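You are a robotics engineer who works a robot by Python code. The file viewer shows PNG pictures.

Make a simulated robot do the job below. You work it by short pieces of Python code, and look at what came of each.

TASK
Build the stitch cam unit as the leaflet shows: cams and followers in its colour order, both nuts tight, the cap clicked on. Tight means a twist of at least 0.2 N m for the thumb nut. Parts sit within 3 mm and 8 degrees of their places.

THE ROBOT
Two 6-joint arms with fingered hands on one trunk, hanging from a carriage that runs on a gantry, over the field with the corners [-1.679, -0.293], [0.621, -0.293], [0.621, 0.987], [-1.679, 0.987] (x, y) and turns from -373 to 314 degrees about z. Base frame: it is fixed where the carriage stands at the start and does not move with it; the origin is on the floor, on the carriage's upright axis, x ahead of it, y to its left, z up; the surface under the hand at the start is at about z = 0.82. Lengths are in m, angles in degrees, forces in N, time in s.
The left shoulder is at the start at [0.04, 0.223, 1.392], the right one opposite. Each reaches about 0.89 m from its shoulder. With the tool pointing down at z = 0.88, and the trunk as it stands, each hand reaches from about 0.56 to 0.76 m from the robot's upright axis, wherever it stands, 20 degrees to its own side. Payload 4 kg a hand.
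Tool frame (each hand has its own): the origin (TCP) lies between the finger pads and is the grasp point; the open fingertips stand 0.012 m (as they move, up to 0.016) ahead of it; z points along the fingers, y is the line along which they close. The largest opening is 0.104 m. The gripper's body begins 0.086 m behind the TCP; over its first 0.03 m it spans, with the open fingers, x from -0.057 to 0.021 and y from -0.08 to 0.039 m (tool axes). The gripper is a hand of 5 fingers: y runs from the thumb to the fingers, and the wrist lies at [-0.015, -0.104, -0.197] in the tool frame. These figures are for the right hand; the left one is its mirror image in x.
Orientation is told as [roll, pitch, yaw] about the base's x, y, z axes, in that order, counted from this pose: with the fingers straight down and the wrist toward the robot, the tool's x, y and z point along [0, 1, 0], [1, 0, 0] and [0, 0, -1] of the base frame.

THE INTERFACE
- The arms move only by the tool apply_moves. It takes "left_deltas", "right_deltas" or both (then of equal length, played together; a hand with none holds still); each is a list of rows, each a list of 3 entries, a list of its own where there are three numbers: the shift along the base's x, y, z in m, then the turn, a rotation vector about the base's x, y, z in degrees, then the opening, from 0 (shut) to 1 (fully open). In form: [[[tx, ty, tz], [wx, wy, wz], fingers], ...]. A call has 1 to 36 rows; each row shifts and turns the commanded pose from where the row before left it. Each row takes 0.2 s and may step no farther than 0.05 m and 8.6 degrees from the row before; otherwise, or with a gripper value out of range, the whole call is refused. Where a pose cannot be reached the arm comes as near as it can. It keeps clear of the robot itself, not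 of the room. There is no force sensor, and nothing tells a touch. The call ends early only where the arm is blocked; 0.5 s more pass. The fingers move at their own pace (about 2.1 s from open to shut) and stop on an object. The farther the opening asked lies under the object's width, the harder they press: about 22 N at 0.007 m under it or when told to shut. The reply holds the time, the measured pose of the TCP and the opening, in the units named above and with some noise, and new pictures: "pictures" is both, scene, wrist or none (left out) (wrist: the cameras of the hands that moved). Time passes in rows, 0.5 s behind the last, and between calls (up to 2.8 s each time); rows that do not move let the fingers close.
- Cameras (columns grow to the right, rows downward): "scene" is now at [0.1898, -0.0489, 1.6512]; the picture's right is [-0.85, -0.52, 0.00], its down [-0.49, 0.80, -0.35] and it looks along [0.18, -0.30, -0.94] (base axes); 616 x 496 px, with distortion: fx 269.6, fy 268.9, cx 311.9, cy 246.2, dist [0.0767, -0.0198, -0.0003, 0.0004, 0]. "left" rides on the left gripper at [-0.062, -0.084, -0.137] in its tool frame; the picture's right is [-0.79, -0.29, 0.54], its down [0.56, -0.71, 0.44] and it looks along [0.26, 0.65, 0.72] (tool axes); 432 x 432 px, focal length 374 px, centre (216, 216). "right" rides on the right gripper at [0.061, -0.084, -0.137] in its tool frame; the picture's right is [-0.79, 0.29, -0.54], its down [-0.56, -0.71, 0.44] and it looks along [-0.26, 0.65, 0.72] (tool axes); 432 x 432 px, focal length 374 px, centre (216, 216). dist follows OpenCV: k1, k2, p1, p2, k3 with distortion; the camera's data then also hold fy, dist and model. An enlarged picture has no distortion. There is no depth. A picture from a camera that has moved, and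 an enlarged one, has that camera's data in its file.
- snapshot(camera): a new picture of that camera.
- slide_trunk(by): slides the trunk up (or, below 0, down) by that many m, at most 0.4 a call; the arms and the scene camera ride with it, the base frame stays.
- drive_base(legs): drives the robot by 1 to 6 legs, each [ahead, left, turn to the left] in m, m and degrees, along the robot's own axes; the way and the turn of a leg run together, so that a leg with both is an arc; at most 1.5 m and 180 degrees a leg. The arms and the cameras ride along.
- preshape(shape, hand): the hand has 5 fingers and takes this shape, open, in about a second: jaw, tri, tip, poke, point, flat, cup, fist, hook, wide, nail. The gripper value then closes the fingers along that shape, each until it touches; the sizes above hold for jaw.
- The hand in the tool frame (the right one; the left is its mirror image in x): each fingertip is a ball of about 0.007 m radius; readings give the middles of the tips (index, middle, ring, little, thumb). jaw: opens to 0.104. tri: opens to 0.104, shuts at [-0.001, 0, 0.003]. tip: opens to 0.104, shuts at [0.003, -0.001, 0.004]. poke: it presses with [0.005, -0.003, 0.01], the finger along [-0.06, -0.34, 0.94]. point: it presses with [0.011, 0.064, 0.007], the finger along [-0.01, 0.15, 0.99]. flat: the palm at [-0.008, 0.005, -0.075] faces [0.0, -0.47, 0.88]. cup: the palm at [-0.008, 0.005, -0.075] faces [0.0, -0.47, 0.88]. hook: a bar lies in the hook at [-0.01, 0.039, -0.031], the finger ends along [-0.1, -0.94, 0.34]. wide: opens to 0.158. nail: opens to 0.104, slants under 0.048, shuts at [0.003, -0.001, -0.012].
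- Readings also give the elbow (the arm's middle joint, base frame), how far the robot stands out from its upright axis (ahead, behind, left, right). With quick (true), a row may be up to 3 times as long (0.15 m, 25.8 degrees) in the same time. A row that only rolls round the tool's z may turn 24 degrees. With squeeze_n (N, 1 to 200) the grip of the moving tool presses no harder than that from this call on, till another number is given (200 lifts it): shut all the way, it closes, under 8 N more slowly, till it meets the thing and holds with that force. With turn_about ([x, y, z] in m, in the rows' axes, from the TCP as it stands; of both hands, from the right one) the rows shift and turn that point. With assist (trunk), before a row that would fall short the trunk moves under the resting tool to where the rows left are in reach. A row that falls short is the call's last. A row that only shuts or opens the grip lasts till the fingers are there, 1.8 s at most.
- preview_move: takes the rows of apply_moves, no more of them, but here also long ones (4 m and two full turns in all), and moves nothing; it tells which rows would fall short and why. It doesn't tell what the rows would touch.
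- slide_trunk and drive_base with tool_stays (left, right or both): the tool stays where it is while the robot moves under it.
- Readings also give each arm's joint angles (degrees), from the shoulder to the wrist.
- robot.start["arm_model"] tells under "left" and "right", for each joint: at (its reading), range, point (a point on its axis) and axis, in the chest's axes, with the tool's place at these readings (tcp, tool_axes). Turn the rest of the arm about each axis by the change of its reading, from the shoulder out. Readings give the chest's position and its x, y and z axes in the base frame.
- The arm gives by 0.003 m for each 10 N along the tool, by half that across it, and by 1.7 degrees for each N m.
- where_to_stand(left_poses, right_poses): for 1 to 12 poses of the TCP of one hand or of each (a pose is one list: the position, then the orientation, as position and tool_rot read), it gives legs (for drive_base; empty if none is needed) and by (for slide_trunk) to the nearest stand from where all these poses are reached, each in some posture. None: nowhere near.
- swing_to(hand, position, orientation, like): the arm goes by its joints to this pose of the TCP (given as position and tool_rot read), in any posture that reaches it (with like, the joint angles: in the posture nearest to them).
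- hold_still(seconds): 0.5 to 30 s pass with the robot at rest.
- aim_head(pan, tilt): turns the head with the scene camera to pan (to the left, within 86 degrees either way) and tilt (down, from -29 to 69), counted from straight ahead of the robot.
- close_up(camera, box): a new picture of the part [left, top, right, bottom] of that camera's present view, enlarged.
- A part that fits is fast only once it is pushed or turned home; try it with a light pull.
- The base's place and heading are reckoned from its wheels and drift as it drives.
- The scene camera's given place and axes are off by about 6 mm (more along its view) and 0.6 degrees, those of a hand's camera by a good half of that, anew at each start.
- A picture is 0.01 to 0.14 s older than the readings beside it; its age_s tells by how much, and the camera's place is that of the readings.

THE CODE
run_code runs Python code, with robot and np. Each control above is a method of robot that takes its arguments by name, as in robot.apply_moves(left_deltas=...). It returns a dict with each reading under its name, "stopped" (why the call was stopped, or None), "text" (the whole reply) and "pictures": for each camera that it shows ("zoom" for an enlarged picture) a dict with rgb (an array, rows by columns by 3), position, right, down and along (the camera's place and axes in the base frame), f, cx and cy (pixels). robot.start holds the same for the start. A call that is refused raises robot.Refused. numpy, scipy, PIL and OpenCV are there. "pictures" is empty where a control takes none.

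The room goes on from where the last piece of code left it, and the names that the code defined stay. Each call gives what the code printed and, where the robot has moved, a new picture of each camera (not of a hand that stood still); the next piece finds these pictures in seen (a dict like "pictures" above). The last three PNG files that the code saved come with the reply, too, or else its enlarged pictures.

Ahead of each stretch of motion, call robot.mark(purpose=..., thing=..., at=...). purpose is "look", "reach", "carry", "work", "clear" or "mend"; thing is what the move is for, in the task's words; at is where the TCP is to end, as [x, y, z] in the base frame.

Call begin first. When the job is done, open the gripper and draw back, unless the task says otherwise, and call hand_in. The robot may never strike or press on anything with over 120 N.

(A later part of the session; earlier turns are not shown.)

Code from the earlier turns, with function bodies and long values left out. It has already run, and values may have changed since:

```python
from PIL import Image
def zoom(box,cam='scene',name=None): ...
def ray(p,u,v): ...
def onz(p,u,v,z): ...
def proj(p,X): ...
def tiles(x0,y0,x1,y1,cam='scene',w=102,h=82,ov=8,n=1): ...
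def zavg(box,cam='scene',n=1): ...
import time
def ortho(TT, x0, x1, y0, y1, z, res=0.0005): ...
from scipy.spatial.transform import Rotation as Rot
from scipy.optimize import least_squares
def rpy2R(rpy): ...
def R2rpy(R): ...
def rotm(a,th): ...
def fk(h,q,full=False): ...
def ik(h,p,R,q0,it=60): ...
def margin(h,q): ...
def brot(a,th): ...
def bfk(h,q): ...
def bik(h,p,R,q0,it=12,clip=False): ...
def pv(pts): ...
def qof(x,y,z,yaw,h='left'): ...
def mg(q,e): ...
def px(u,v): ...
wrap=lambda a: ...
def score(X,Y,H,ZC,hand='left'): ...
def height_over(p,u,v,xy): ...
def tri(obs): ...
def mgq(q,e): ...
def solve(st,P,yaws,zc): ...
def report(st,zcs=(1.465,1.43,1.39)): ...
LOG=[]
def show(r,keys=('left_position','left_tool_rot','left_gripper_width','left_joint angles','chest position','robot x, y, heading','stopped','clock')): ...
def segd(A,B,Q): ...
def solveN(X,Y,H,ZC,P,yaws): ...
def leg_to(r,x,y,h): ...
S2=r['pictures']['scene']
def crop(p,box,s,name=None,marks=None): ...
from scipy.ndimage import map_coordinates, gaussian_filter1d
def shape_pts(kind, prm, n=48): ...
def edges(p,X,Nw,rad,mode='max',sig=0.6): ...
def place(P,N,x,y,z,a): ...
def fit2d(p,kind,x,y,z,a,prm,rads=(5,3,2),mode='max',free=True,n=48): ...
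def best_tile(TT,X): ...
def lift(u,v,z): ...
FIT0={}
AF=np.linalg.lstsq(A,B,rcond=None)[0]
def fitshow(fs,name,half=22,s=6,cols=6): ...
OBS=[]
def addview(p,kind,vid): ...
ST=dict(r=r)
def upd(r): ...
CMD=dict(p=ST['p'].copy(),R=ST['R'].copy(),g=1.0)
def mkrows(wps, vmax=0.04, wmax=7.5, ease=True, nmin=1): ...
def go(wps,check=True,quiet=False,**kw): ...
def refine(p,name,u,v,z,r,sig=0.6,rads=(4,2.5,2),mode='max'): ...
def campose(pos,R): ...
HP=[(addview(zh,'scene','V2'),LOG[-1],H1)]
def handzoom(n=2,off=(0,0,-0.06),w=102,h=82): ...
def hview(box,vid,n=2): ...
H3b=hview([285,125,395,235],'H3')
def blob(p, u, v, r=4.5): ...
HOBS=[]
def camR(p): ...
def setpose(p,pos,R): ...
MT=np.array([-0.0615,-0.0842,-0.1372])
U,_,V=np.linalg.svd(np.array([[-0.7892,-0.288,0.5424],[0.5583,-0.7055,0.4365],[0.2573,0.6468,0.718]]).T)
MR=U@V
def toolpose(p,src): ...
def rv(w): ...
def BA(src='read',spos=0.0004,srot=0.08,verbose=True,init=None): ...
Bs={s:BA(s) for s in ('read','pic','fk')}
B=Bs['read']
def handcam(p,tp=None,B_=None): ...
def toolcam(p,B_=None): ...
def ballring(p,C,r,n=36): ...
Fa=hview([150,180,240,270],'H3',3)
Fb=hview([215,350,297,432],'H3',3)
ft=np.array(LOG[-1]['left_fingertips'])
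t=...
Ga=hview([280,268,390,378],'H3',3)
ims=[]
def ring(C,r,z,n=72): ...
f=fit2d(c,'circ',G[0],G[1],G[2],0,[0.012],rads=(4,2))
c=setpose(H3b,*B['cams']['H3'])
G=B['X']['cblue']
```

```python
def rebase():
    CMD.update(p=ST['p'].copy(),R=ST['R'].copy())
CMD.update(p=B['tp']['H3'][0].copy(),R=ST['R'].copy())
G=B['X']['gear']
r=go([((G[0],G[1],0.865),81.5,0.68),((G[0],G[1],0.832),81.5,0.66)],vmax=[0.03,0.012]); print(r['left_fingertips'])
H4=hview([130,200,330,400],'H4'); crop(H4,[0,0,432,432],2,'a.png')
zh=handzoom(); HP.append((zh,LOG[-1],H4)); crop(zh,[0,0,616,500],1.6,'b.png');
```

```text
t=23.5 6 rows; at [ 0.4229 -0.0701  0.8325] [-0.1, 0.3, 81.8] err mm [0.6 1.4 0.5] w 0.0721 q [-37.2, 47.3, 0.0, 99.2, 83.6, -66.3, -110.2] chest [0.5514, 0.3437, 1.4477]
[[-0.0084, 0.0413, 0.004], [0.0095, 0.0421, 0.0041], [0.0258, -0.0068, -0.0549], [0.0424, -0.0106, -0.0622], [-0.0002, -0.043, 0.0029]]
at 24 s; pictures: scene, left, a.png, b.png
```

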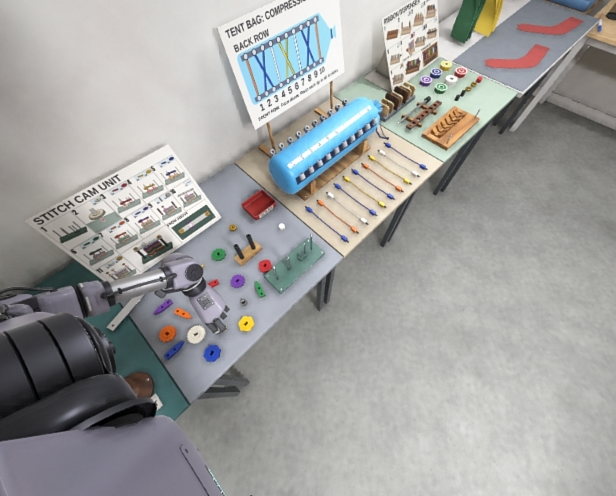

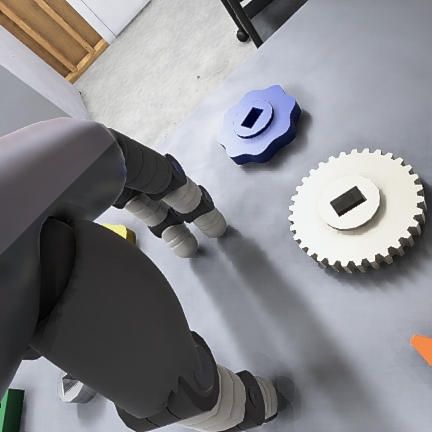

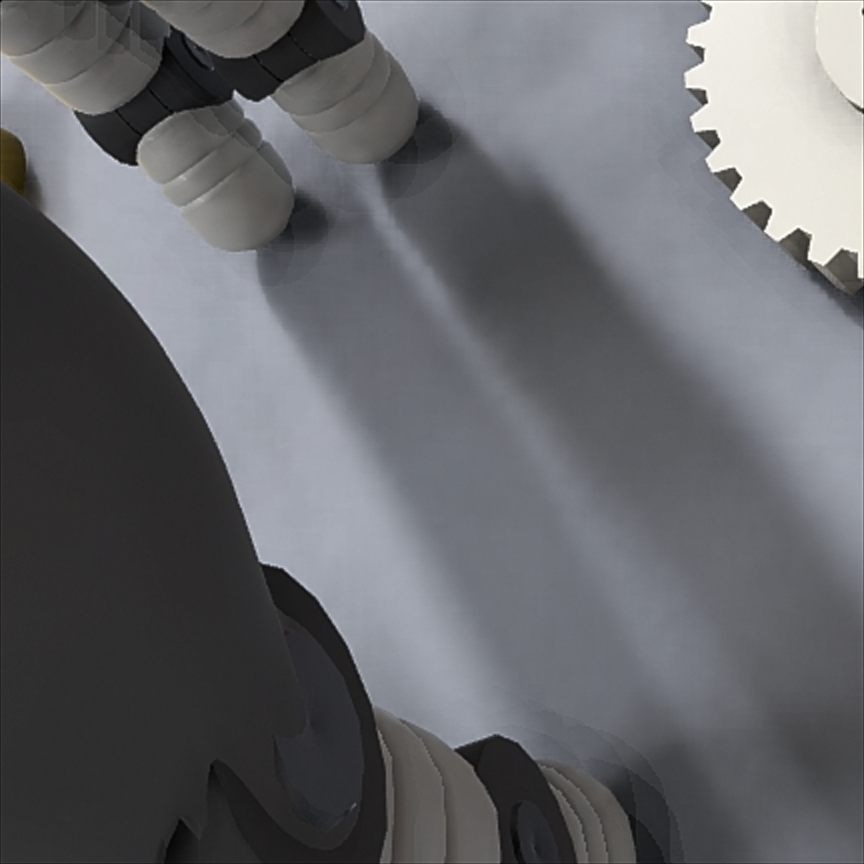

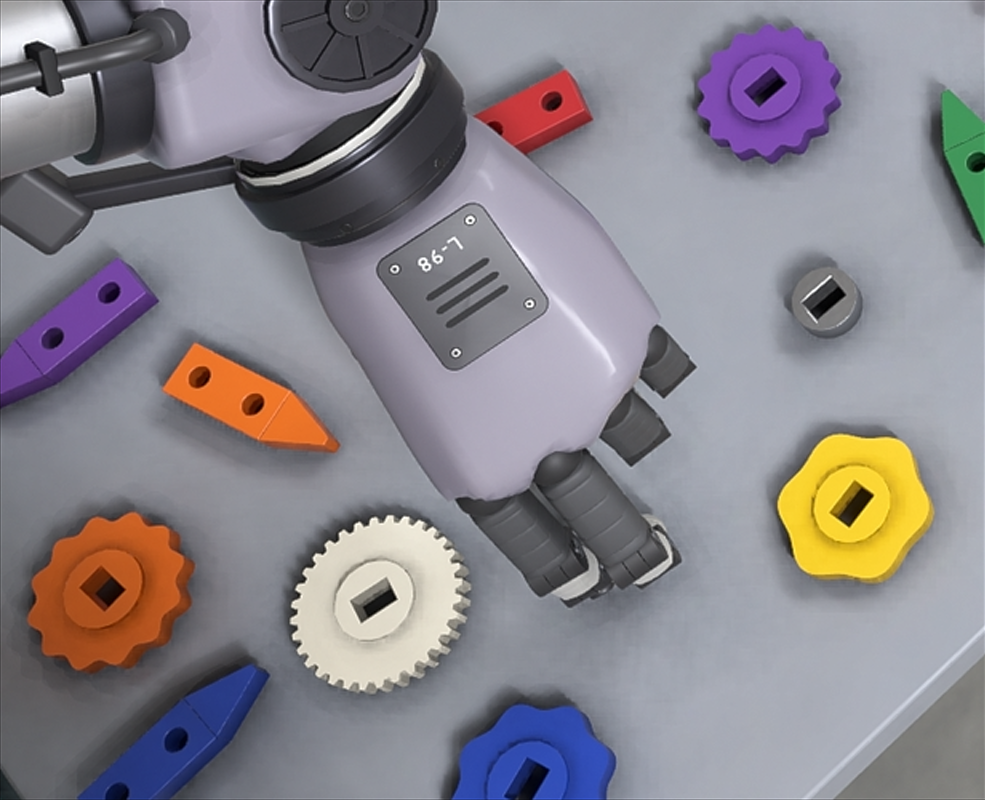

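```python
def scam(p): return setpose(p,*B['cams']['V2'])
def szoom(X,n=2,w=102,h=82):
    u,v=proj(S2,X); return addview(zavg([int(u-w/2),int(v-h/2),int(u-w/2)+w,int(v-h/2)+h],'scene',n),'scene','V2')
def sfit(p,name,X=None,a=None,rads=(4,2,1.5),kind=None,prm=None):
    c=scam(p); X=B['X'][name] if X is None else X; kind=kind or FIT0[name]['kind']; prm=FIT0[name]['prm'] if prm is None else prm
    f=fit2d(c,kind,X[0],X[1],X[2],FIT0[name]['a']-0.5 if a is None else a,prm,rads=rads); f['p']=c; f['kind']=kind; f['X']=np.array([f['x'],f['y'],f['z']]); return f
zz=szoom([0.51,-0.08,0.83],3)
for k in ('forange0','forange1','fblue0','fblue1','corange','cblue','fpurple0'):
    f=sfit(zz,k); print(k,((f['X']-B['X'][k])*1e3).round(2),'a %.1f'%f['a'],'%.2f'%f['inl'])
Xg=onz(scam(zh),374/1.6,600/1.6,0.8332); f=sfit(zz,'gear',Xg,-6,rads=(5,3,2)); print('gear',f['X'],f['a'],f['prm'],f['inl']); fg=f
OBS.append((zz,'gear2',f['uv'][0],f['uv'][1],0.25))
H4a=hview([290,140,410,260],'H4'); H4b=hview([205,70,305,170],'H4'); fs=[fg]
for k,p,X,a in (('gear2',H4a,fg['X'],fg['a']),('cblue',H4b,B['X']['cblue'],20.5)):
    c=handcam(p); f=fit2d(c,'rect',X[0],X[1],X[2],a,[0.0126,0.0086],rads=(16,8,3,2)); f['p']=c; f['kind']='rect'; fs.append(f)
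    print(k,np.array([f['x'],f['y']])-X[:2],f['a'],f['prm'],f['inl']); OBS.append((p,k,f['uv'][0],f['uv'][1],0.8))
fitshow(fs,'a.png',90,2,3)
def plate(z,vid,tp):
    c=scam(z); out=[]
    for i in range(4):
        u,v=proj(c,tp[0]+tp[1]@B['M'][i]); b=blob(z,u,v); out.append((z,vid,i,b[0],b[1])); print((np.array(b)-[u,v]).round(2),end=' ')
    print(); return out
HOBS+=plate(zh,'H4',toolpose(H4,'read'))
# how the joints moved in the last descent, by the model
def base2chest(p,R,rd=None):
    rd=rd or ST['r']; ax=np.array(rd['chest axes']).T; return ax.T@(np.array(p)-rd['chest position']),ax.T@R
q=np.array(LOG[-2]['left_joint angles'])
for p in ([0.40,-0.07,0.925],[0.405,-0.07,0.91],[0.415,-0.071,0.885],[0.4223,-0.0715,0.865],[0.4223,-0.0715,0.85],[0.4223,-0.0715,0.832]):
    q,e=ik('left',*base2chest(p,rpy2R([0,0,82])),q); print(p,q.round(1))
```

```text
forange0 [-0.04 -0.44  0.  ] a -0.7 1.00
forange1 [-0.07 -0.29  0.  ] a -0.6 1.00
fblue0 [-0.05 -0.39  0.  ] a -0.6 1.00
fblue1 [-0.07 -0.45  0.  ] a -0.6 1.00
corange [-0.1 -0.4  0. ] a 97.6 1.00
cblue [-0.24 -0.51  0.  ] a 20.2 1.00
fpurple0 [ 0.14 -0.17  0.  ] a -0.6 1.00
gear [ 0.4907 -0.0732  0.8332] -9.455513300620781 [0.0127 0.0085] 1.0
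gear2 [0.0011 0.0004] -9.216963038541722 [0.0126 0.0088] 1.0
cblue [ 0.001  -0.0004] 20.325519766288384 [0.0131 0.0088] 0.9791666666666666
[-0.04 -1.69] [ 0.07 -1.35] [ 0.46 -1.59] [ 0.28 -1.66] 
[0.4, -0.07, 0.925] [ -53.6   78.8    0.   114.4  106.4  -42.8 -104.1]
[0.405, -0.07, 0.91] [ -49.5   70.6    0.   112.4   99.7  -49.7 -103.1]
[0.415, -0.071, 0.885] [ -45.4   61.4    0.   108.6   93.5  -56.6 -104.8]
[0.4223, -0.0715, 0.865] [ -42.7   55.6    0.   105.1   89.8  -60.6 -107.1]
[0.4223, -0.0715, 0.85] [ -39.8   51.4    0.   102.    87.   -63.8 -108.7]
[0.4223, -0.0715, 0.832] [ -36.6   47.1    0.    98.1   84.2  -66.8 -111. ]
at 24 s; pictures: a.png
```

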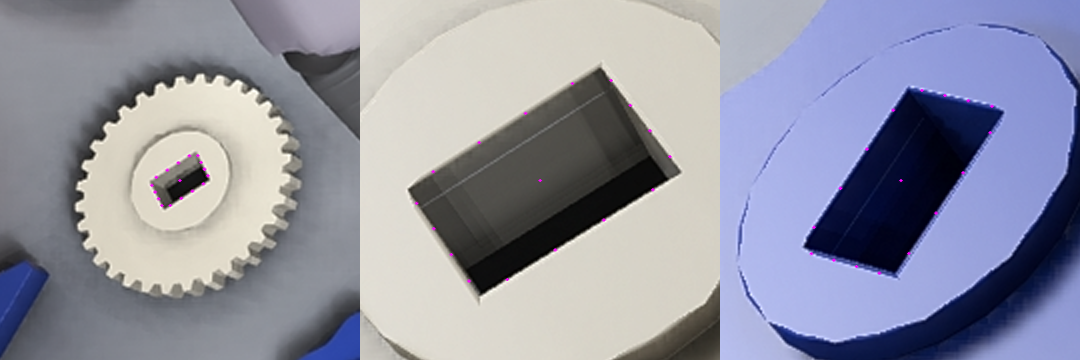

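```python
def BA(spos=0.0004,srot=0.08,verbose=True,extra=None):
    names=sorted({o[1] for o in OBS}); ni={n:i for i,n in enumerate(names)}; nP=len(names); hv={}; sv={}
    def sid(p): return (p['vid'],)+tuple(np.r_[p['position'],p['along']].round(4))
    for o in OBS:
        if o[0]['kind']=='left': hv.setdefault(o[0]['vid'],o[0])
        else: sv.setdefault(sid(o[0]),o[0])
    for z,rd,H in HP: hv.setdefault(H['vid'],H)
    for o in HOBS: sv.setdefault(sid(o[0]),o[0])
    hids=sorted(hv); sids=sorted(sv); stands=sorted({s[0] for s in sids}|{hv[h].get('stand','V2') for h in hids}); nH,nS,nT=len(hids),len(sids),len(stands)
    hb=[toolpose(hv[k],'read') for k in hids]; hp0=np.array([b[0] for b in hb]); hR0=np.array([b[1] for b in hb])
    sp0=np.array([sv[k]['position'] for k in sids]); sR0=np.array([camR(sv[k]) for k in sids]); sst=np.array([stands.index(k[0]) for k in sids]); hst=np.array([stands.index(hv[h].get('stand','V2')) for h in hids])
    X0=np.array([B['X'][n] if n in B['X'] else tri([(o[0],o[2],o[3]) for o in OBS if o[1]==n])[0] for n in names])
    ci=lambda p: hids.index(p['vid']) if p['kind']=='left' else nH+sids.index(sid(p))
    oc=np.array([ci(o[0]) for o in OBS]); op=np.array([ni[o[1]] for o in OBS]); on=np.array([[(o[2]-o[0]['cx'])/o[0]['f'],(o[3]-o[0]['cy'])/o[0]['f']] for o in OBS]); ow=np.array([o[0]['f']/o[4] for o in OBS])
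    mc=np.array([ci(o[0]) for o in HOBS]); mhh=np.array([hids.index(o[1]) for o in HOBS]); mi=np.array([o[2] for o in HOBS]); mn=np.array([[(o[3]-o[0]['cx'])/o[0]['f'],(o[4]-o[0]['cy'])/o[0]['f']] for o in HOBS]); mw=np.array([o[0]['f']/0.4 for o in HOBS])
    M0=B['M']; sz=[3*nP,6,6,12,6*nS,6*nH,3*nT]; cut=np.cumsum(sz)
    def unpack(x):
        a=np.split(x,cut[:-1]); X=X0+a[0].reshape(-1,3); ms,mh=a[1],a[2]; M=M0+a[3].reshape(4,3); s=a[4].reshape(-1,6); h=a[5].reshape(-1,6); st=a[6].reshape(-1,3)
        Rz=Rot.from_euler('z',st[:,2:3]).as_matrix(); tz=np.c_[st[:,:2],np.zeros(nT)]
        tp=np.einsum('nij,nj->ni',Rz[hst],hp0+h[:,:3])+tz[hst]; tR=Rz[hst]@rv(h[:,3:])@hR0
        cp=np.r_[tp+tR@(MT+mh[:3]),np.einsum('nij,nj->ni',Rz[sst],sp0+sR0@ms[:3]+s[:,:3])+tz[sst]]; cR=np.r_[tR@rv(mh[3:])@MR,Rz[sst]@rv(s[:,3:])@sR0@rv(ms[3:])]
        return X,ms,mh,M,s,h,st,tp,tR,cp,cR
    grps=[[ni[n] for n in g if n in ni] for g in (['sA','sB','sC','sD'],['gear','gear2','cred','cyel','cblue','cgreen','corange','cpurple']+[n for n in names if n[0]=='f'],['P1','P2'],['s1','s2'],['n1','n2'],['bar0','bar1','bar2'])]
    def f(x):
        X,ms,mh,M,s,h,st,tp,tR,cp,cR=unpack(x)
        c=np.einsum('ni,nij->nj',X[op]-cp[oc],cR[oc]); r=[((c[:,:2]/c[:,2:]-on)*ow[:,None]).ravel()]
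        c=np.einsum('ni,nij->nj',tp[mhh]+np.einsum('nij,nj->ni',tR[mhh],M[mi])-cp[mc],cR[mc]); r.append(((c[:,:2]/c[:,2:]-mn)*mw[:,None]).ravel())
        r+=[ms[:3]/np.array([0.005,0.005,0.008]),ms[3:]/np.radians(0.5),mh[:3]/0.003,mh[3:]/np.radians(0.3),x[:3*nP]/0.05,(M-M0).ravel()/0.05]
        r+=[(s[:,:3]/0.0001).ravel(),(s[:,3:]/np.radians(0.02)).ravel(),(h[:,:3]/spos).ravel(),(h[:,3:]/np.radians(srot)).ravel()]
        r+=[st[i]/([0.01,0.01,0.02] if stands[i]!='V2' else [1e-6]*3) for i in range(nT)]
        for g in grps: zs=X[g,2]; r.append((zs-zs.mean())/0.0002)
        r.append([(np.linalg.norm(X[ni['sA']]-X[ni['sC']])-0.2)/0.0007])
        if extra: r.append(extra(dict(zip(names,X))))
        return np.concatenate(r)
    res=least_squares(f,np.zeros(cut[-1]),x_scale=1e-3,loss='soft_l1',f_scale=1.5,max_nfev=30)
    X,ms,mh,M,s,h,st,tp,tR,cp,cR=unpack(res.x); rr=f(res.x); sd=np.sqrt(np.diag(np.linalg.inv(res.jac.T@res.jac)))
    out=dict(X=dict(zip(names,X)),ms=ms,mh=mh,M=M,tp={k:(tp[i],tR[i]) for i,k in enumerate(hids)},st=dict(zip(stands,st)))
    if verbose:
        print('cost %.1f'%res.cost,'ms',ms[:3]*1e3,np.degrees(ms[3:]),'mh',mh[:3]*1e3,np.degrees(mh[3:]),'sd mh',sd[cut[1]:cut[1]+3]*1e3)
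        for i,k in enumerate(hids): print(' ',k,(h[i,:3]*1e3).round(2),np.degrees(h[i,3:]).round(3))
        for i,o in enumerate(OBS):
            if np.abs(rr[2*i:2*i+2]).max()>2: print('  out',o[0]['vid'],o[1],rr[2*i:2*i+2].round(1))
        print('  ',{n:(out['X'][n].round(4).tolist()) for n in ('gear2','SH','F1','F2','P1','P2','sA')},'sd SH',sd[3*ni['SH']:3*ni['SH']+3]*1e3)
    return out
def scam(p):
    Rc=camR(p); return setpose(p,p['position']+Rc@B['ms'][:3],Rc@rv(B['ms'][3:]))
t=time.time(); B=BA(); print(time.time()-t)
def qpath(wps,n=12,q=None,start=None):
    q=np.array(ST['r']['left_joint angles'] if q is None else q,float); p0,Ra=start or (CMD['p'],CMD['R']); out=[]
    for p,R in wps:
        R=rpy2R([0,0,R]) if np.isscalar(R) else R; w=Rot.from_matrix(R@Ra.T).as_rotvec()
        for f in np.linspace(0,1,n+1)[1:]: q,e=ik('left',*base2chest(p0+f*(np.array(p)-p0),rv(w*f)@Ra),q)
        p0,Ra=np.array(p),R; out.append((q.round(0),round(e,4)))
    return out
G=B['X']['gear2']
for yw in (81,100,115,130,150,171):
    print(yw,qpath([((0.4223,-0.0715,0.855),yw),((G[0],G[1],0.855),yw),((G[0],G[1],0.831),yw)]))
```

```text
cost 10.7 ms [ 2.0227  1.0853 -3.062 ] [-0.0568  0.1103  0.564 ] mh [-1.2972  3.9021  0.1802] [ 0.1129  0.2316 -0.1618] sd mh [0.9551 0.9457 2.6033]
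  H1 [0.03 0.02 0.  ] [-0.015 -0.036  0.001]
  H2 [-0.29 -0.02 -0.16] [-0.035  0.078  0.01 ]
  H3 [0.74 0.11 0.07] [ 0.019 -0.088 -0.021]
  H4 [-0.24 -0.11  0.09] [0.017 0.026 0.024]
   {'gear2': [0.4916, -0.0722, 0.8321], 'SH': [0.1374, -0.0277, 0.9431], 'F1': [0.0814, -0.0276, 0.9228], 'F2': [0.0595, -0.0276, 0.9178], 'P1': [0.1934, -0.0276, 0.9471], 'P2': [0.0276, -0.0278, 0.9471], 'sA': [0.2101, -0.0625, 0.836]} sd SH [1.1216 0.9456 2.654 ]
3.804546594619751
81 [(array([ -40.,   52.,    0.,  103.,   87.,  -64., -109.]), np.float64(0.0)), (array([ -54.,   58.,    0.,  106.,   93.,  -52., -114.]), np.float64(0.0)), (array([ -48.,   51.,    0.,  101.,   88.,  -58., -116.]), np.float64(0.0))]
100 [(array([-47.,  57.,   0., 104.,  96., -46., -99.]), np.float64(0.0)), (array([ -60.,   61.,    0.,  106.,  105.,  -36., -110.]), np.float64(0.0)), (array([ -54.,   54.,    0.,  101.,   99.,  -43., -110.]), np.float64(0.0))]
115 [(array([-52.,  59.,   0., 106., 100., -33., -91.]), np.float64(0.0)), (array([ -63.,   63.,    0.,  106.,  117.,  -25., -109.]), np.float64(0.0)), (array([ -57.,   55.,    0.,  101.,  108.,  -31., -106.]), np.float64(0.0))]
130 [(array([-57.,  58.,   0., 108.,  97., -20., -78.]), np.float64(0.0)), (array([ -66.,   63.,    0.,  105.,  134.,  -15., -114.]), np.float64(0.0)), (array([ -61.,   55.,    0.,  102.,  116.,  -21., -103.]), np.float64(0.0))]
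150 [(array([-60.,  49.,   0., 111.,  62., -10., -37.]), np.float64(0.0)), (array([-66.,  53.,   0., 112.,  82.,  -0., -57.]), np.float64(0.052)), (array([ -63.,   54.,    0.,  102.,  134.,   -8., -106.]), np.float64(0.0))]
171 [(array([-60.,  36.,   0., 106.,   8.,  -8.,  20.]), np.float64(0.0)), (array([-66.,  33.,   0., 106.,  14.,  -0.,  10.]), np.float64(0.0211)), (array([-63.,  31.,   0.,  97.,   0.,   4.,  22.]), np.float64(0.0))]
at 24 s; pictures: none, as the robot has not moved
```

```python
# the commanded pose persists between calls; its offset from my first guess is about (-0.4,-0.8,-0.9) mm
CMD['p']=CMD['p']+np.array([0.0011,0.0020,0.0012])+np.array([-0.0004,-0.0008,-0.0008])
def mkrows(wps,vmax=0.04,wmax=7.5,qmax=9.0,ease=True,nmin=1,blend=0.02,info=None):
    P=[CMD['p']]; Rs=[CMD['R']]; Gs=[CMD['g']]
    for p,R,g in wps:
        P.append(P[-1] if p is None else np.array(p,float)); Rs.append(Rs[-1] if R is None else (rpy2R([0,0,R]) if np.isscalar(R) else R)); Gs.append(Gs[-1] if g is None else g)
    m=len(wps); L=lambda v:list(v) if isinstance(v,(list,tuple)) else [v]*m
    vm,qm=L(vmax),L(qmax); w=[Rot.from_matrix(Rs[i+1]@Rs[i].T).as_rotvec() for i in range(m)]; ln=[np.linalg.norm(P[i+1]-P[i]) for i in range(m)]
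    def at(i,f):
        p=P[i]+f*(P[i+1]-P[i])
        for c in (i,i+1):   # round the corners
            if 0<c<m and ln[c-1]>1e-6 and ln[c]>1e-6:
                b=min(blend,0.4*ln[c-1],0.4*ln[c]); s=(f*ln[i] if c==i else -(1-f)*ln[i])
                if abs(s)<b: p=p+((P[c+1]-P[c])/ln[c]-(P[c]-P[c-1])/ln[c-1])*(b-abs(s))**2/(4*b)
        return p,rv(w[i]*f)@Rs[i],Gs[i]+f*(Gs[i+1]-Gs[i])
    q=np.array(ST['r']['left_joint angles'],float); q,_=ik('left',*base2chest(P[0],Rs[0]),q); S_=[0.]; T_=[0.]; pp,RR,_=at(0,0); Q=[q]; worst=0
    for i in range(m):
        n=int(max(3,np.ceil(ln[i]/0.01),np.ceil(np.degrees(np.linalg.norm(w[i]))/4)))
        for f in np.linspace(0,1,n+1)[1:]:
            p,R,g=at(i,f); q2,e=ik('left',*base2chest(p,R),q,15); worst=max(worst,e)
            dt=max(np.linalg.norm(p-pp)/vm[i],np.degrees(np.linalg.norm(w[i]))/n/wmax,np.abs(q2-q)[:4].max()/qm[i],np.abs(q2-q)[4:].max()/(1.6*qm[i]),1e-6)
            S_.append(i+f); T_.append(T_[-1]+dt); pp,q=p,q2; Q.append(q)
    tot=T_[-1]; e_=ease and tot>2; n=max(nmin,int(np.ceil(tot+(1 if e_ else 0)-1e-6))); ww=np.ones(n)
    if e_: ww[0]=ww[-1]=0.5
    ss=np.interp(np.cumsum(ww)/ww.sum()*tot,T_,S_); ss[-1]=m; rows=[]; pp,RR=P[0],Rs[0]
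    for s in ss:
        i=min(int(s),m-1); p,R,g=at(i,s-i)
        rows.append([(p-pp).tolist(),np.degrees(Rot.from_matrix(R@RR.T).as_rotvec()).tolist(),float(np.clip(g,0,1))]); pp,RR=p,R
    ST['Q']=np.array(Q); ST['worst']=worst
    return rows,P[-1],Rs[-1],Gs[-1]
G=B['X']['gear2']
robot.mark(purpose='mend',thing='gear',at=[G[0],G[1],0.831])
r=go([((0.4225,-0.0715,0.853),None,0.63),((G[0],G[1],0.853),81.2,0.63),((G[0],G[1],0.8295),81.2,0.63)],vmax=[0.015,0.025,0.008],qmax=4,blend=0.008); print(r['left_fingertips'])
H5=hview([150,210,310,370],'H5'); crop(H5,[0,0,432,432],2,'a.png');
```

```text
t=25.6 9 rows; at [ 0.4932 -0.0717  0.8311] [-0.3, -0.1, 81.3] err mm [1.6 0.5 1.6] w 0.0648 q [-48.5, 50.9, 0.0, 101.3, 88.4, -57.7, -115.8] chest [0.5515, 0.3436, 1.4478]
[[-0.0091, 0.0388, 0.0036], [0.0102, 0.0409, 0.0031], [0.0258, -0.0068, -0.0549], [0.0424, -0.0106, -0.0622], [0.0005, -0.041, 0.0044]]
at 26 s; pictures: scene, left, a.png
```

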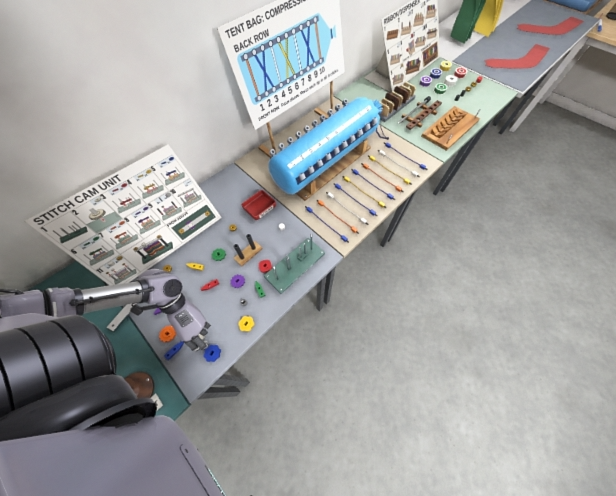

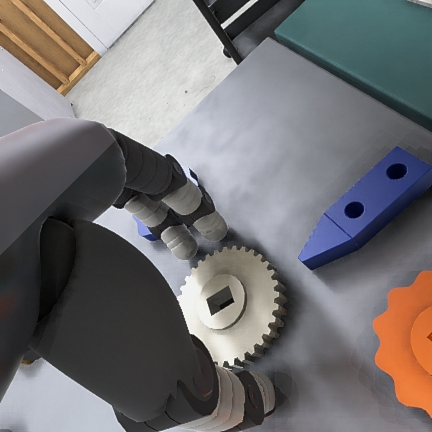

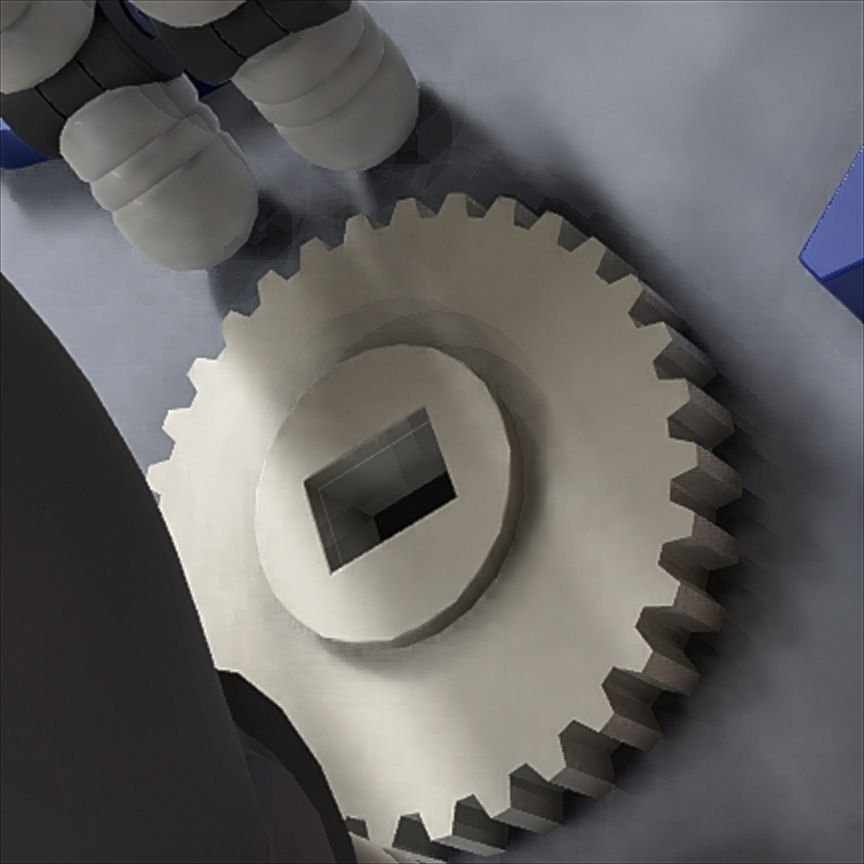

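```python
c=handcam(H5); f=fit2d(c,'rect',G[0],G[1],G[2],-9.3,[0.0126,0.0086],rads=(10,5,3,2)); print(f['x']-G[0],f['y']-G[1],f['a'],f['prm'],f['inl']); OBS.append((H5,'gear2',f['uv'][0],f['uv'][1],0.6))
zh=handzoom(); HP.append((zh,LOG[-1],H5)); HOBS+=plate(zh,'H5',toolpose(H5,'read'))
def grip(g,n=None,rows=1,pictures=None):
    kw={} if n is None else dict(squeeze_n=n)
    r=upd(robot.apply_moves(left_deltas=[[[0,0,0],[0,0,0],g]]*rows,**kw)); CMD['g']=g
    print('t=%.1f'%r['clock'],'w',r['left_gripper_width'],'at',ST['p'],r['left_tool_rot'],'tips',[r['left_fingertips'][i] for i in (0,1,4)],r['stopped']); return r
robot.mark(purpose='reach',thing='gear',at=[G[0],G[1],0.831])
r=grip(0.0,8)
H6=hview([150,210,310,370],'H6'); crop(H6,[0,0,432,432],2,'a.png');
```

```text
0.001443675968063829 4.316550703525879e-05 -9.298432466968727 [0.0127 0.0088] 0.8541666666666666
[ 2.03 -2.71] [ 2.29 -2.97] [ 1.95 -2.96] [ 1.95 -2.88] 
t=26.3 w 0.0559 at [ 0.493  -0.0716  0.8312] [-0.4, -0.1, 81.3] tips [[-0.0087, 0.0342, 0.0039], [0.0098, 0.0351, 0.0027], [-0.0005, -0.0362, 0.0027]] None
at 26 s; pictures: scene, left, a.png
```

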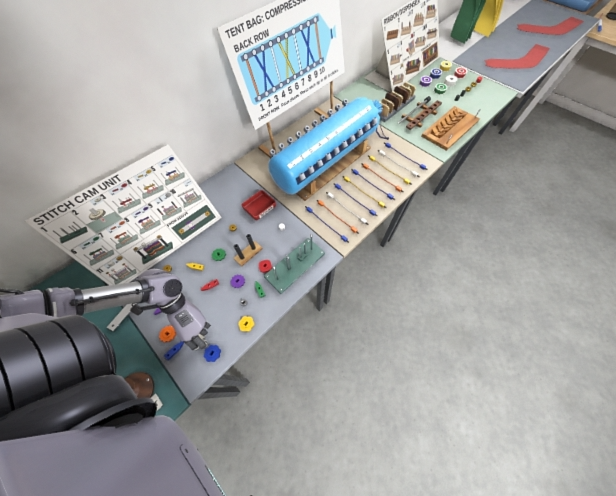

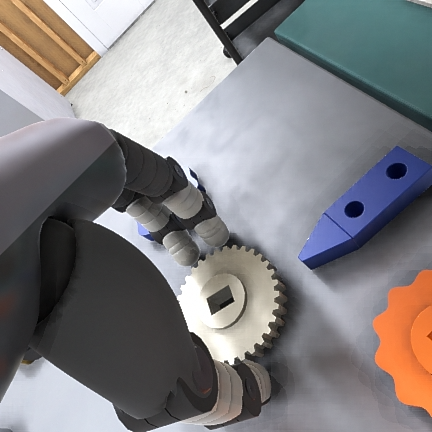

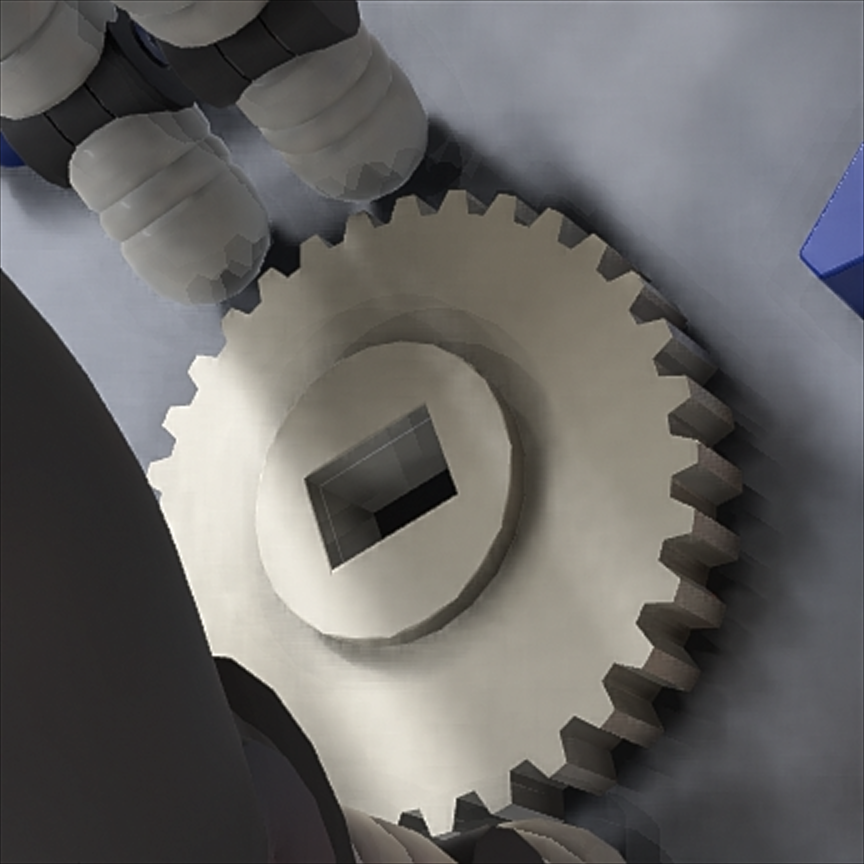

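```python
r=grip(0.0,8,rows=3)
H6=hview([150,210,310,370],'H6'); crop(H6,[0,0,432,432],2,'a.png'); B=BA()
```

```text
t=27.4 w 0.0489 at [ 0.4928 -0.072   0.8314] [-0.4, 0.2, 81.2] tips [[-0.0079, 0.0306, 0.0035], [0.0101, 0.0302, 0.0039], [0.0005, -0.0334, 0.004]] None
cost 13.3 ms [ 2.7441  1.0862 -3.8503] [-0.0586  0.08    0.533 ] mh [-1.1709  3.8094  0.1339] [ 0.1007  0.2141 -0.1899] sd mh [0.9399 0.9443 2.6065]
  H1 [-0.02  0.03  0.02] [-0.016 -0.034  0.004]
  H2 [-0.24 -0.06 -0.19] [-0.031  0.081  0.013]
  H3 [1.13 0.19 0.03] [ 0.02  -0.087 -0.017]
  H4 [ 0.18 -0.07  0.01] [0.005 0.037 0.019]
  H5 [-0.74 -0.11  0.12] [ 0.008 -0.014 -0.003]
   {'gear2': [0.492, -0.072, 0.8317], 'SH': [0.1372, -0.0276, 0.9428], 'F1': [0.0812, -0.0276, 0.9225], 'F2': [0.0592, -0.0276, 0.9175], 'P1': [0.1933, -0.0275, 0.9468], 'P2': [0.0272, -0.0278, 0.9468], 'sA': [0.2101, -0.0624, 0.8356]} sd SH [1.086  0.9389 2.6543]
at 27 s; pictures: scene, left, a.png
```

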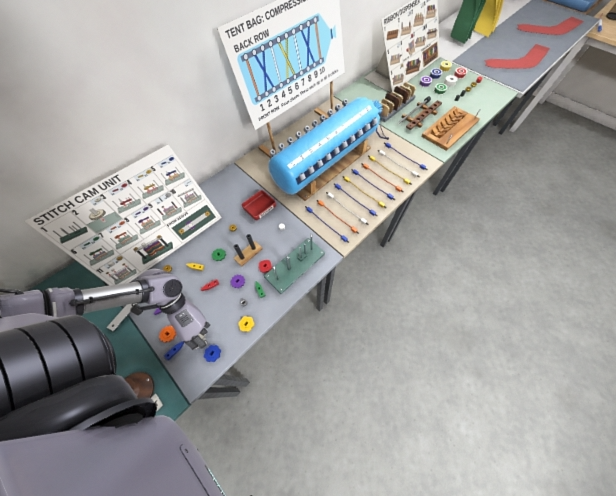

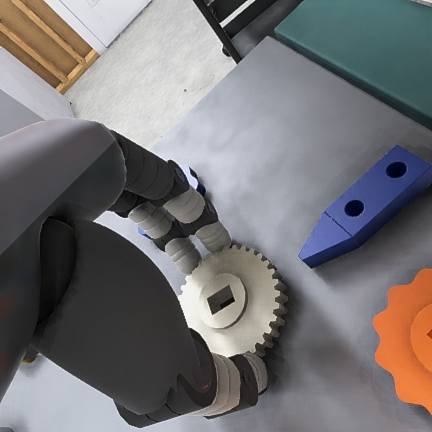

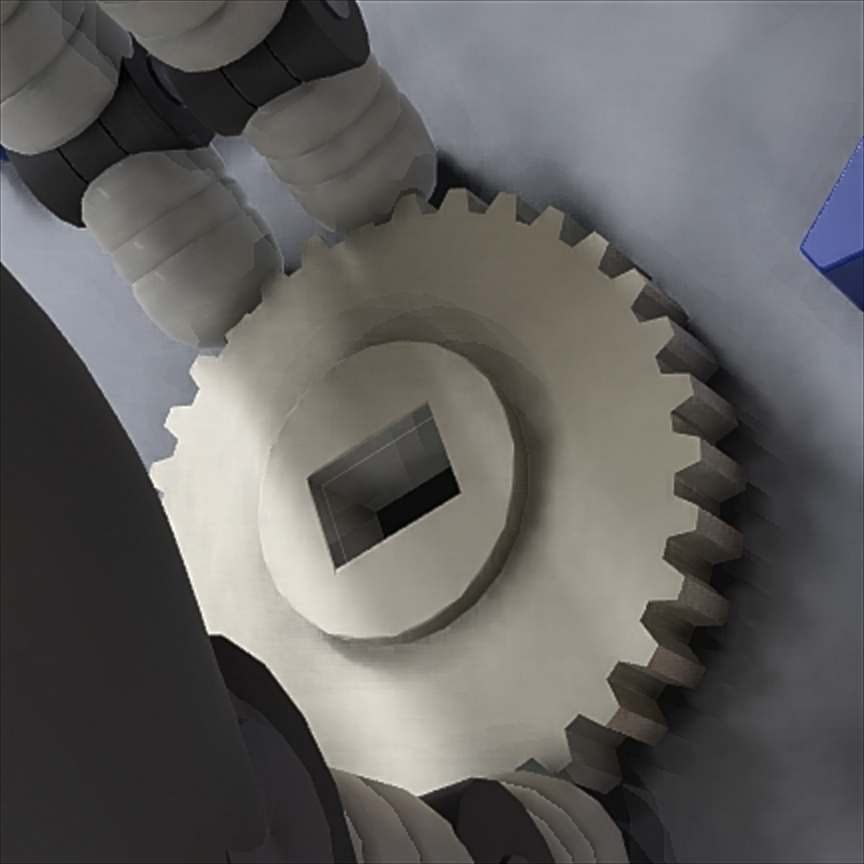

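```python
def mk_model(*items):
    P=[];N=[]
    for kind,prm,off,n in items:
        p,nn=shape_pts(kind,prm,n) if isinstance(kind,str) else kind; P.append(np.c_[p,np.zeros(len(p))]+off); N.append(np.c_[nn,np.zeros(len(p))])
    P=np.vstack(P);N=np.vstack(N); return P,N,np.c_[-N[:,1],N[:,0],N[:,2]]
def fit3d(c,model,t0,R0_,sp=(0.003,0.003,0.003),sr=(3,3,6),rads=(10,5,3,2),sig=0.5,mask=None):
    # pose of a part (t,R) in the frame of camera c; priors about (t0,R0_) in the part's own axes
    P,N,T=model; v=np.zeros(6); sp=np.array(sp); sr=np.radians(sr)
    pose=lambda v:(t0+R0_@v[:3],R0_@rv(v[3:]))
    for rad in rads:
        t,R=pose(v); E,nn,g=edges(c,t+P@R.T,(N@R.T,T@R.T),rad,sig=max(0.6,rad/6)); w=np.minimum(g/max(np.percentile(g,50),2),1.0)
        if mask is not None: w=w*mask(proj(c,t+P@R.T))
        def f(v):
            t,R=pose(v); d=np.sum((proj(c,t+P@R.T)-E)*nn,1); s=max(sig,rad/5)
            return np.r_[w*np.sign(d)*np.sqrt(np.log1p((d/s)**2))*0.6,v[:3]/sp,v[3:]/sr]
        res=least_squares(f,v+1e-7,x_scale=[1e-3]*3+[0.02]*3); v=res.x
    t,R=pose(v); d=np.sum((proj(c,t+P@R.T)-E)*nn,1); ok=(np.abs(d)<1.0)&(w>0.15)
    return dict(t=t,R=R,v=np.r_[v[:3]*1e3,np.degrees(v[3:])],inl=ok.mean(),pts=proj(c,t+P@R.T),ok=ok,sd=np.sqrt(np.diag(np.linalg.inv(res.jac.T@res.jac)))*np.r_[[1e3]*3,[57.3]*3],c=c)
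def Rz(a): return Rot.from_euler('z',a,degrees=True).as_matrix()
def lobes(n,co,ph,m=96):
    th=np.linspace(0,2*np.pi,m,endpoint=False); r=co[0]+sum(co[k]*np.cos(k*n*(th-ph)) for k in range(1,len(co))); dr=sum(-co[k]*k*n*np.sin(k*n*(th-ph)) for k in range(1,len(co)))
    er=np.c_[np.cos(th),np.sin(th)]; et=np.c_[-np.sin(th),np.cos(th)]; nn=er*r[:,None]-et*dr[:,None]; return er*r[:,None],nn/np.linalg.norm(nn,axis=1,keepdims=True)
# gear outline from the sharp picture taken on the way in
c=handcam(Ga,B['tp']['H3']); Gc=B['X']['gear']; th=np.linspace(0,2*np.pi,1440,endpoint=False); rr=np.arange(0.022,0.029,0.00005)
f=fit2d(c,'rect',Gc[0],Gc[1],Gc[2],-8.7,[0.0126,0.0086],rads=(4,2)); a0=np.radians(f['a']); print(f['prm'],f['a'],fit2d(c,'circ',Gc[0],Gc[1],Gc[2],0,[0.0122],rads=(4,2))['prm'])
XX=np.stack([f['x']+rr[None]*np.cos(th+a0)[:,None],f['y']+rr[None]*np.sin(th+a0)[:,None],np.full((len(th),len(rr)),Gc[2]-0.002)],-1); uv=proj(c,XX.reshape(-1,3))
g=map_coordinates(Ga['rgb'][...,0].astype(float),[uv[:,1]-0.5,uv[:,0]-0.5],order=1).reshape(len(th),-1); rad=rr[0]+(g>205).sum(1)*0.00005
F=np.fft.rfft(rad)/len(th); n=np.abs(F[5:]).argmax()+5; ph=-np.angle(F[n])/n; co=[F[0].real]+[2*(F[k*n]*np.exp(1j*k*n*ph)).real for k in range(1,5)]; print(n,np.degrees(ph),np.array(co),rad.max(),abs(F[1])*2)
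tt=ph+np.arange(n)*2*np.pi/n; er=np.c_[np.cos(tt),np.sin(tt)]; rt=np.median(rad[(np.round(tt/(2*np.pi)*1440)%1440).astype(int)]); print('tip radius',rt)
MODEL={'gear':mk_model(('rect',[0.0126,0.0086],[0,0,0],40),('circ',[0.0122],[0,0,0],40),((er*rt,er),None,[0,0,-0.002],0))}
def inhand(p,name,t0,R0_,show='a.png',**kw):
    c=toolcam(p); f=fit3d(c,MODEL[name],t0,R0_,**kw)
    print(name,'in tool: t',(f['t']*1e3).round(2),'change',f['v'].round(2),'sd',f['sd'].round(2),'inl %.2f'%f['inl'])
    if show: crop(p,[0,0,432,432],2,show,marks=f['pts'][f['ok']])
    return f
tp=B['tp']['H5']; G=B['X']['gear2']; t0=tp[1].T@(G-tp[0]); R0_=tp[1].T@Rz(-9.3); print(t0)
f5=inhand(H5,'gear',t0,R0_,show=None); f6=inhand(H6,'gear',t0,R0_,show=None)
SHx=B['X']['SH']
robot.mark(purpose='carry',thing='gear',at=[SHx[0],SHx[1],0.89])
r=go([((G[0],G[1],0.86),None,0),((0.36,-0.055,0.895),87,0),((0.245,-0.032,0.978),90,0),((0.165,-0.028,0.978),90.1,0),((SHx[0],SHx[1],0.965),90.1,0)],vmax=[0.009,0.04,0.04,0.035,0.02],qmax=6)
H7=hview([150,210,310,370],'H7'); f7=inhand(H7,'gear',f6['t'],f6['R'])
zh=handzoom(off=(0,0,-0.02)); crop(zh,[0,0,616,500],1.8,'b.png');
```

```text
[0.0128 0.0088] -8.704512930491292 [0.0124]
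32 0.04719849994363436 [ 0.0261  0.0013  0.     -0.0002 -0.    ] 0.027549999999999998 0.00024890048809246334
tip radius 0.027225
[ 0.0004 -0.0003 -0.0005]
gear in tool: t [-0.15 -1.11 -1.67] change [ 0.58 -0.82  1.19 -0.9   0.88  0.41] sd [0.15 0.19 0.33 0.35 0.35 0.73] inl 0.77
gear in tool: t [-0.44 -0.72 -1.39] change [ 0.87 -0.42  0.9   0.72  0.59  0.23] sd [0.18 0.23 0.4  0.49 0.49 0.68] inl 0.77
t=31.2 17 rows; at [ 0.1364 -0.0271  0.9663] [-0.3, 0.3, 90.4] err mm [-0.8  0.5  1.3] w 0.0477 q [9.7, 32.6, 0.0, 91.6, 70.0, -98.7, -82.7] chest [0.5514, 0.3437, 1.4477]
gear in tool: t [-0.19 -0.88 -0.25] change [-0.23 -0.18 -1.14  0.78 -1.02  0.17] sd [0.15 0.2  0.36 0.48 0.41 0.69] inl 0.78
at 31 s; pictures: scene, left, a.png, b.png
```

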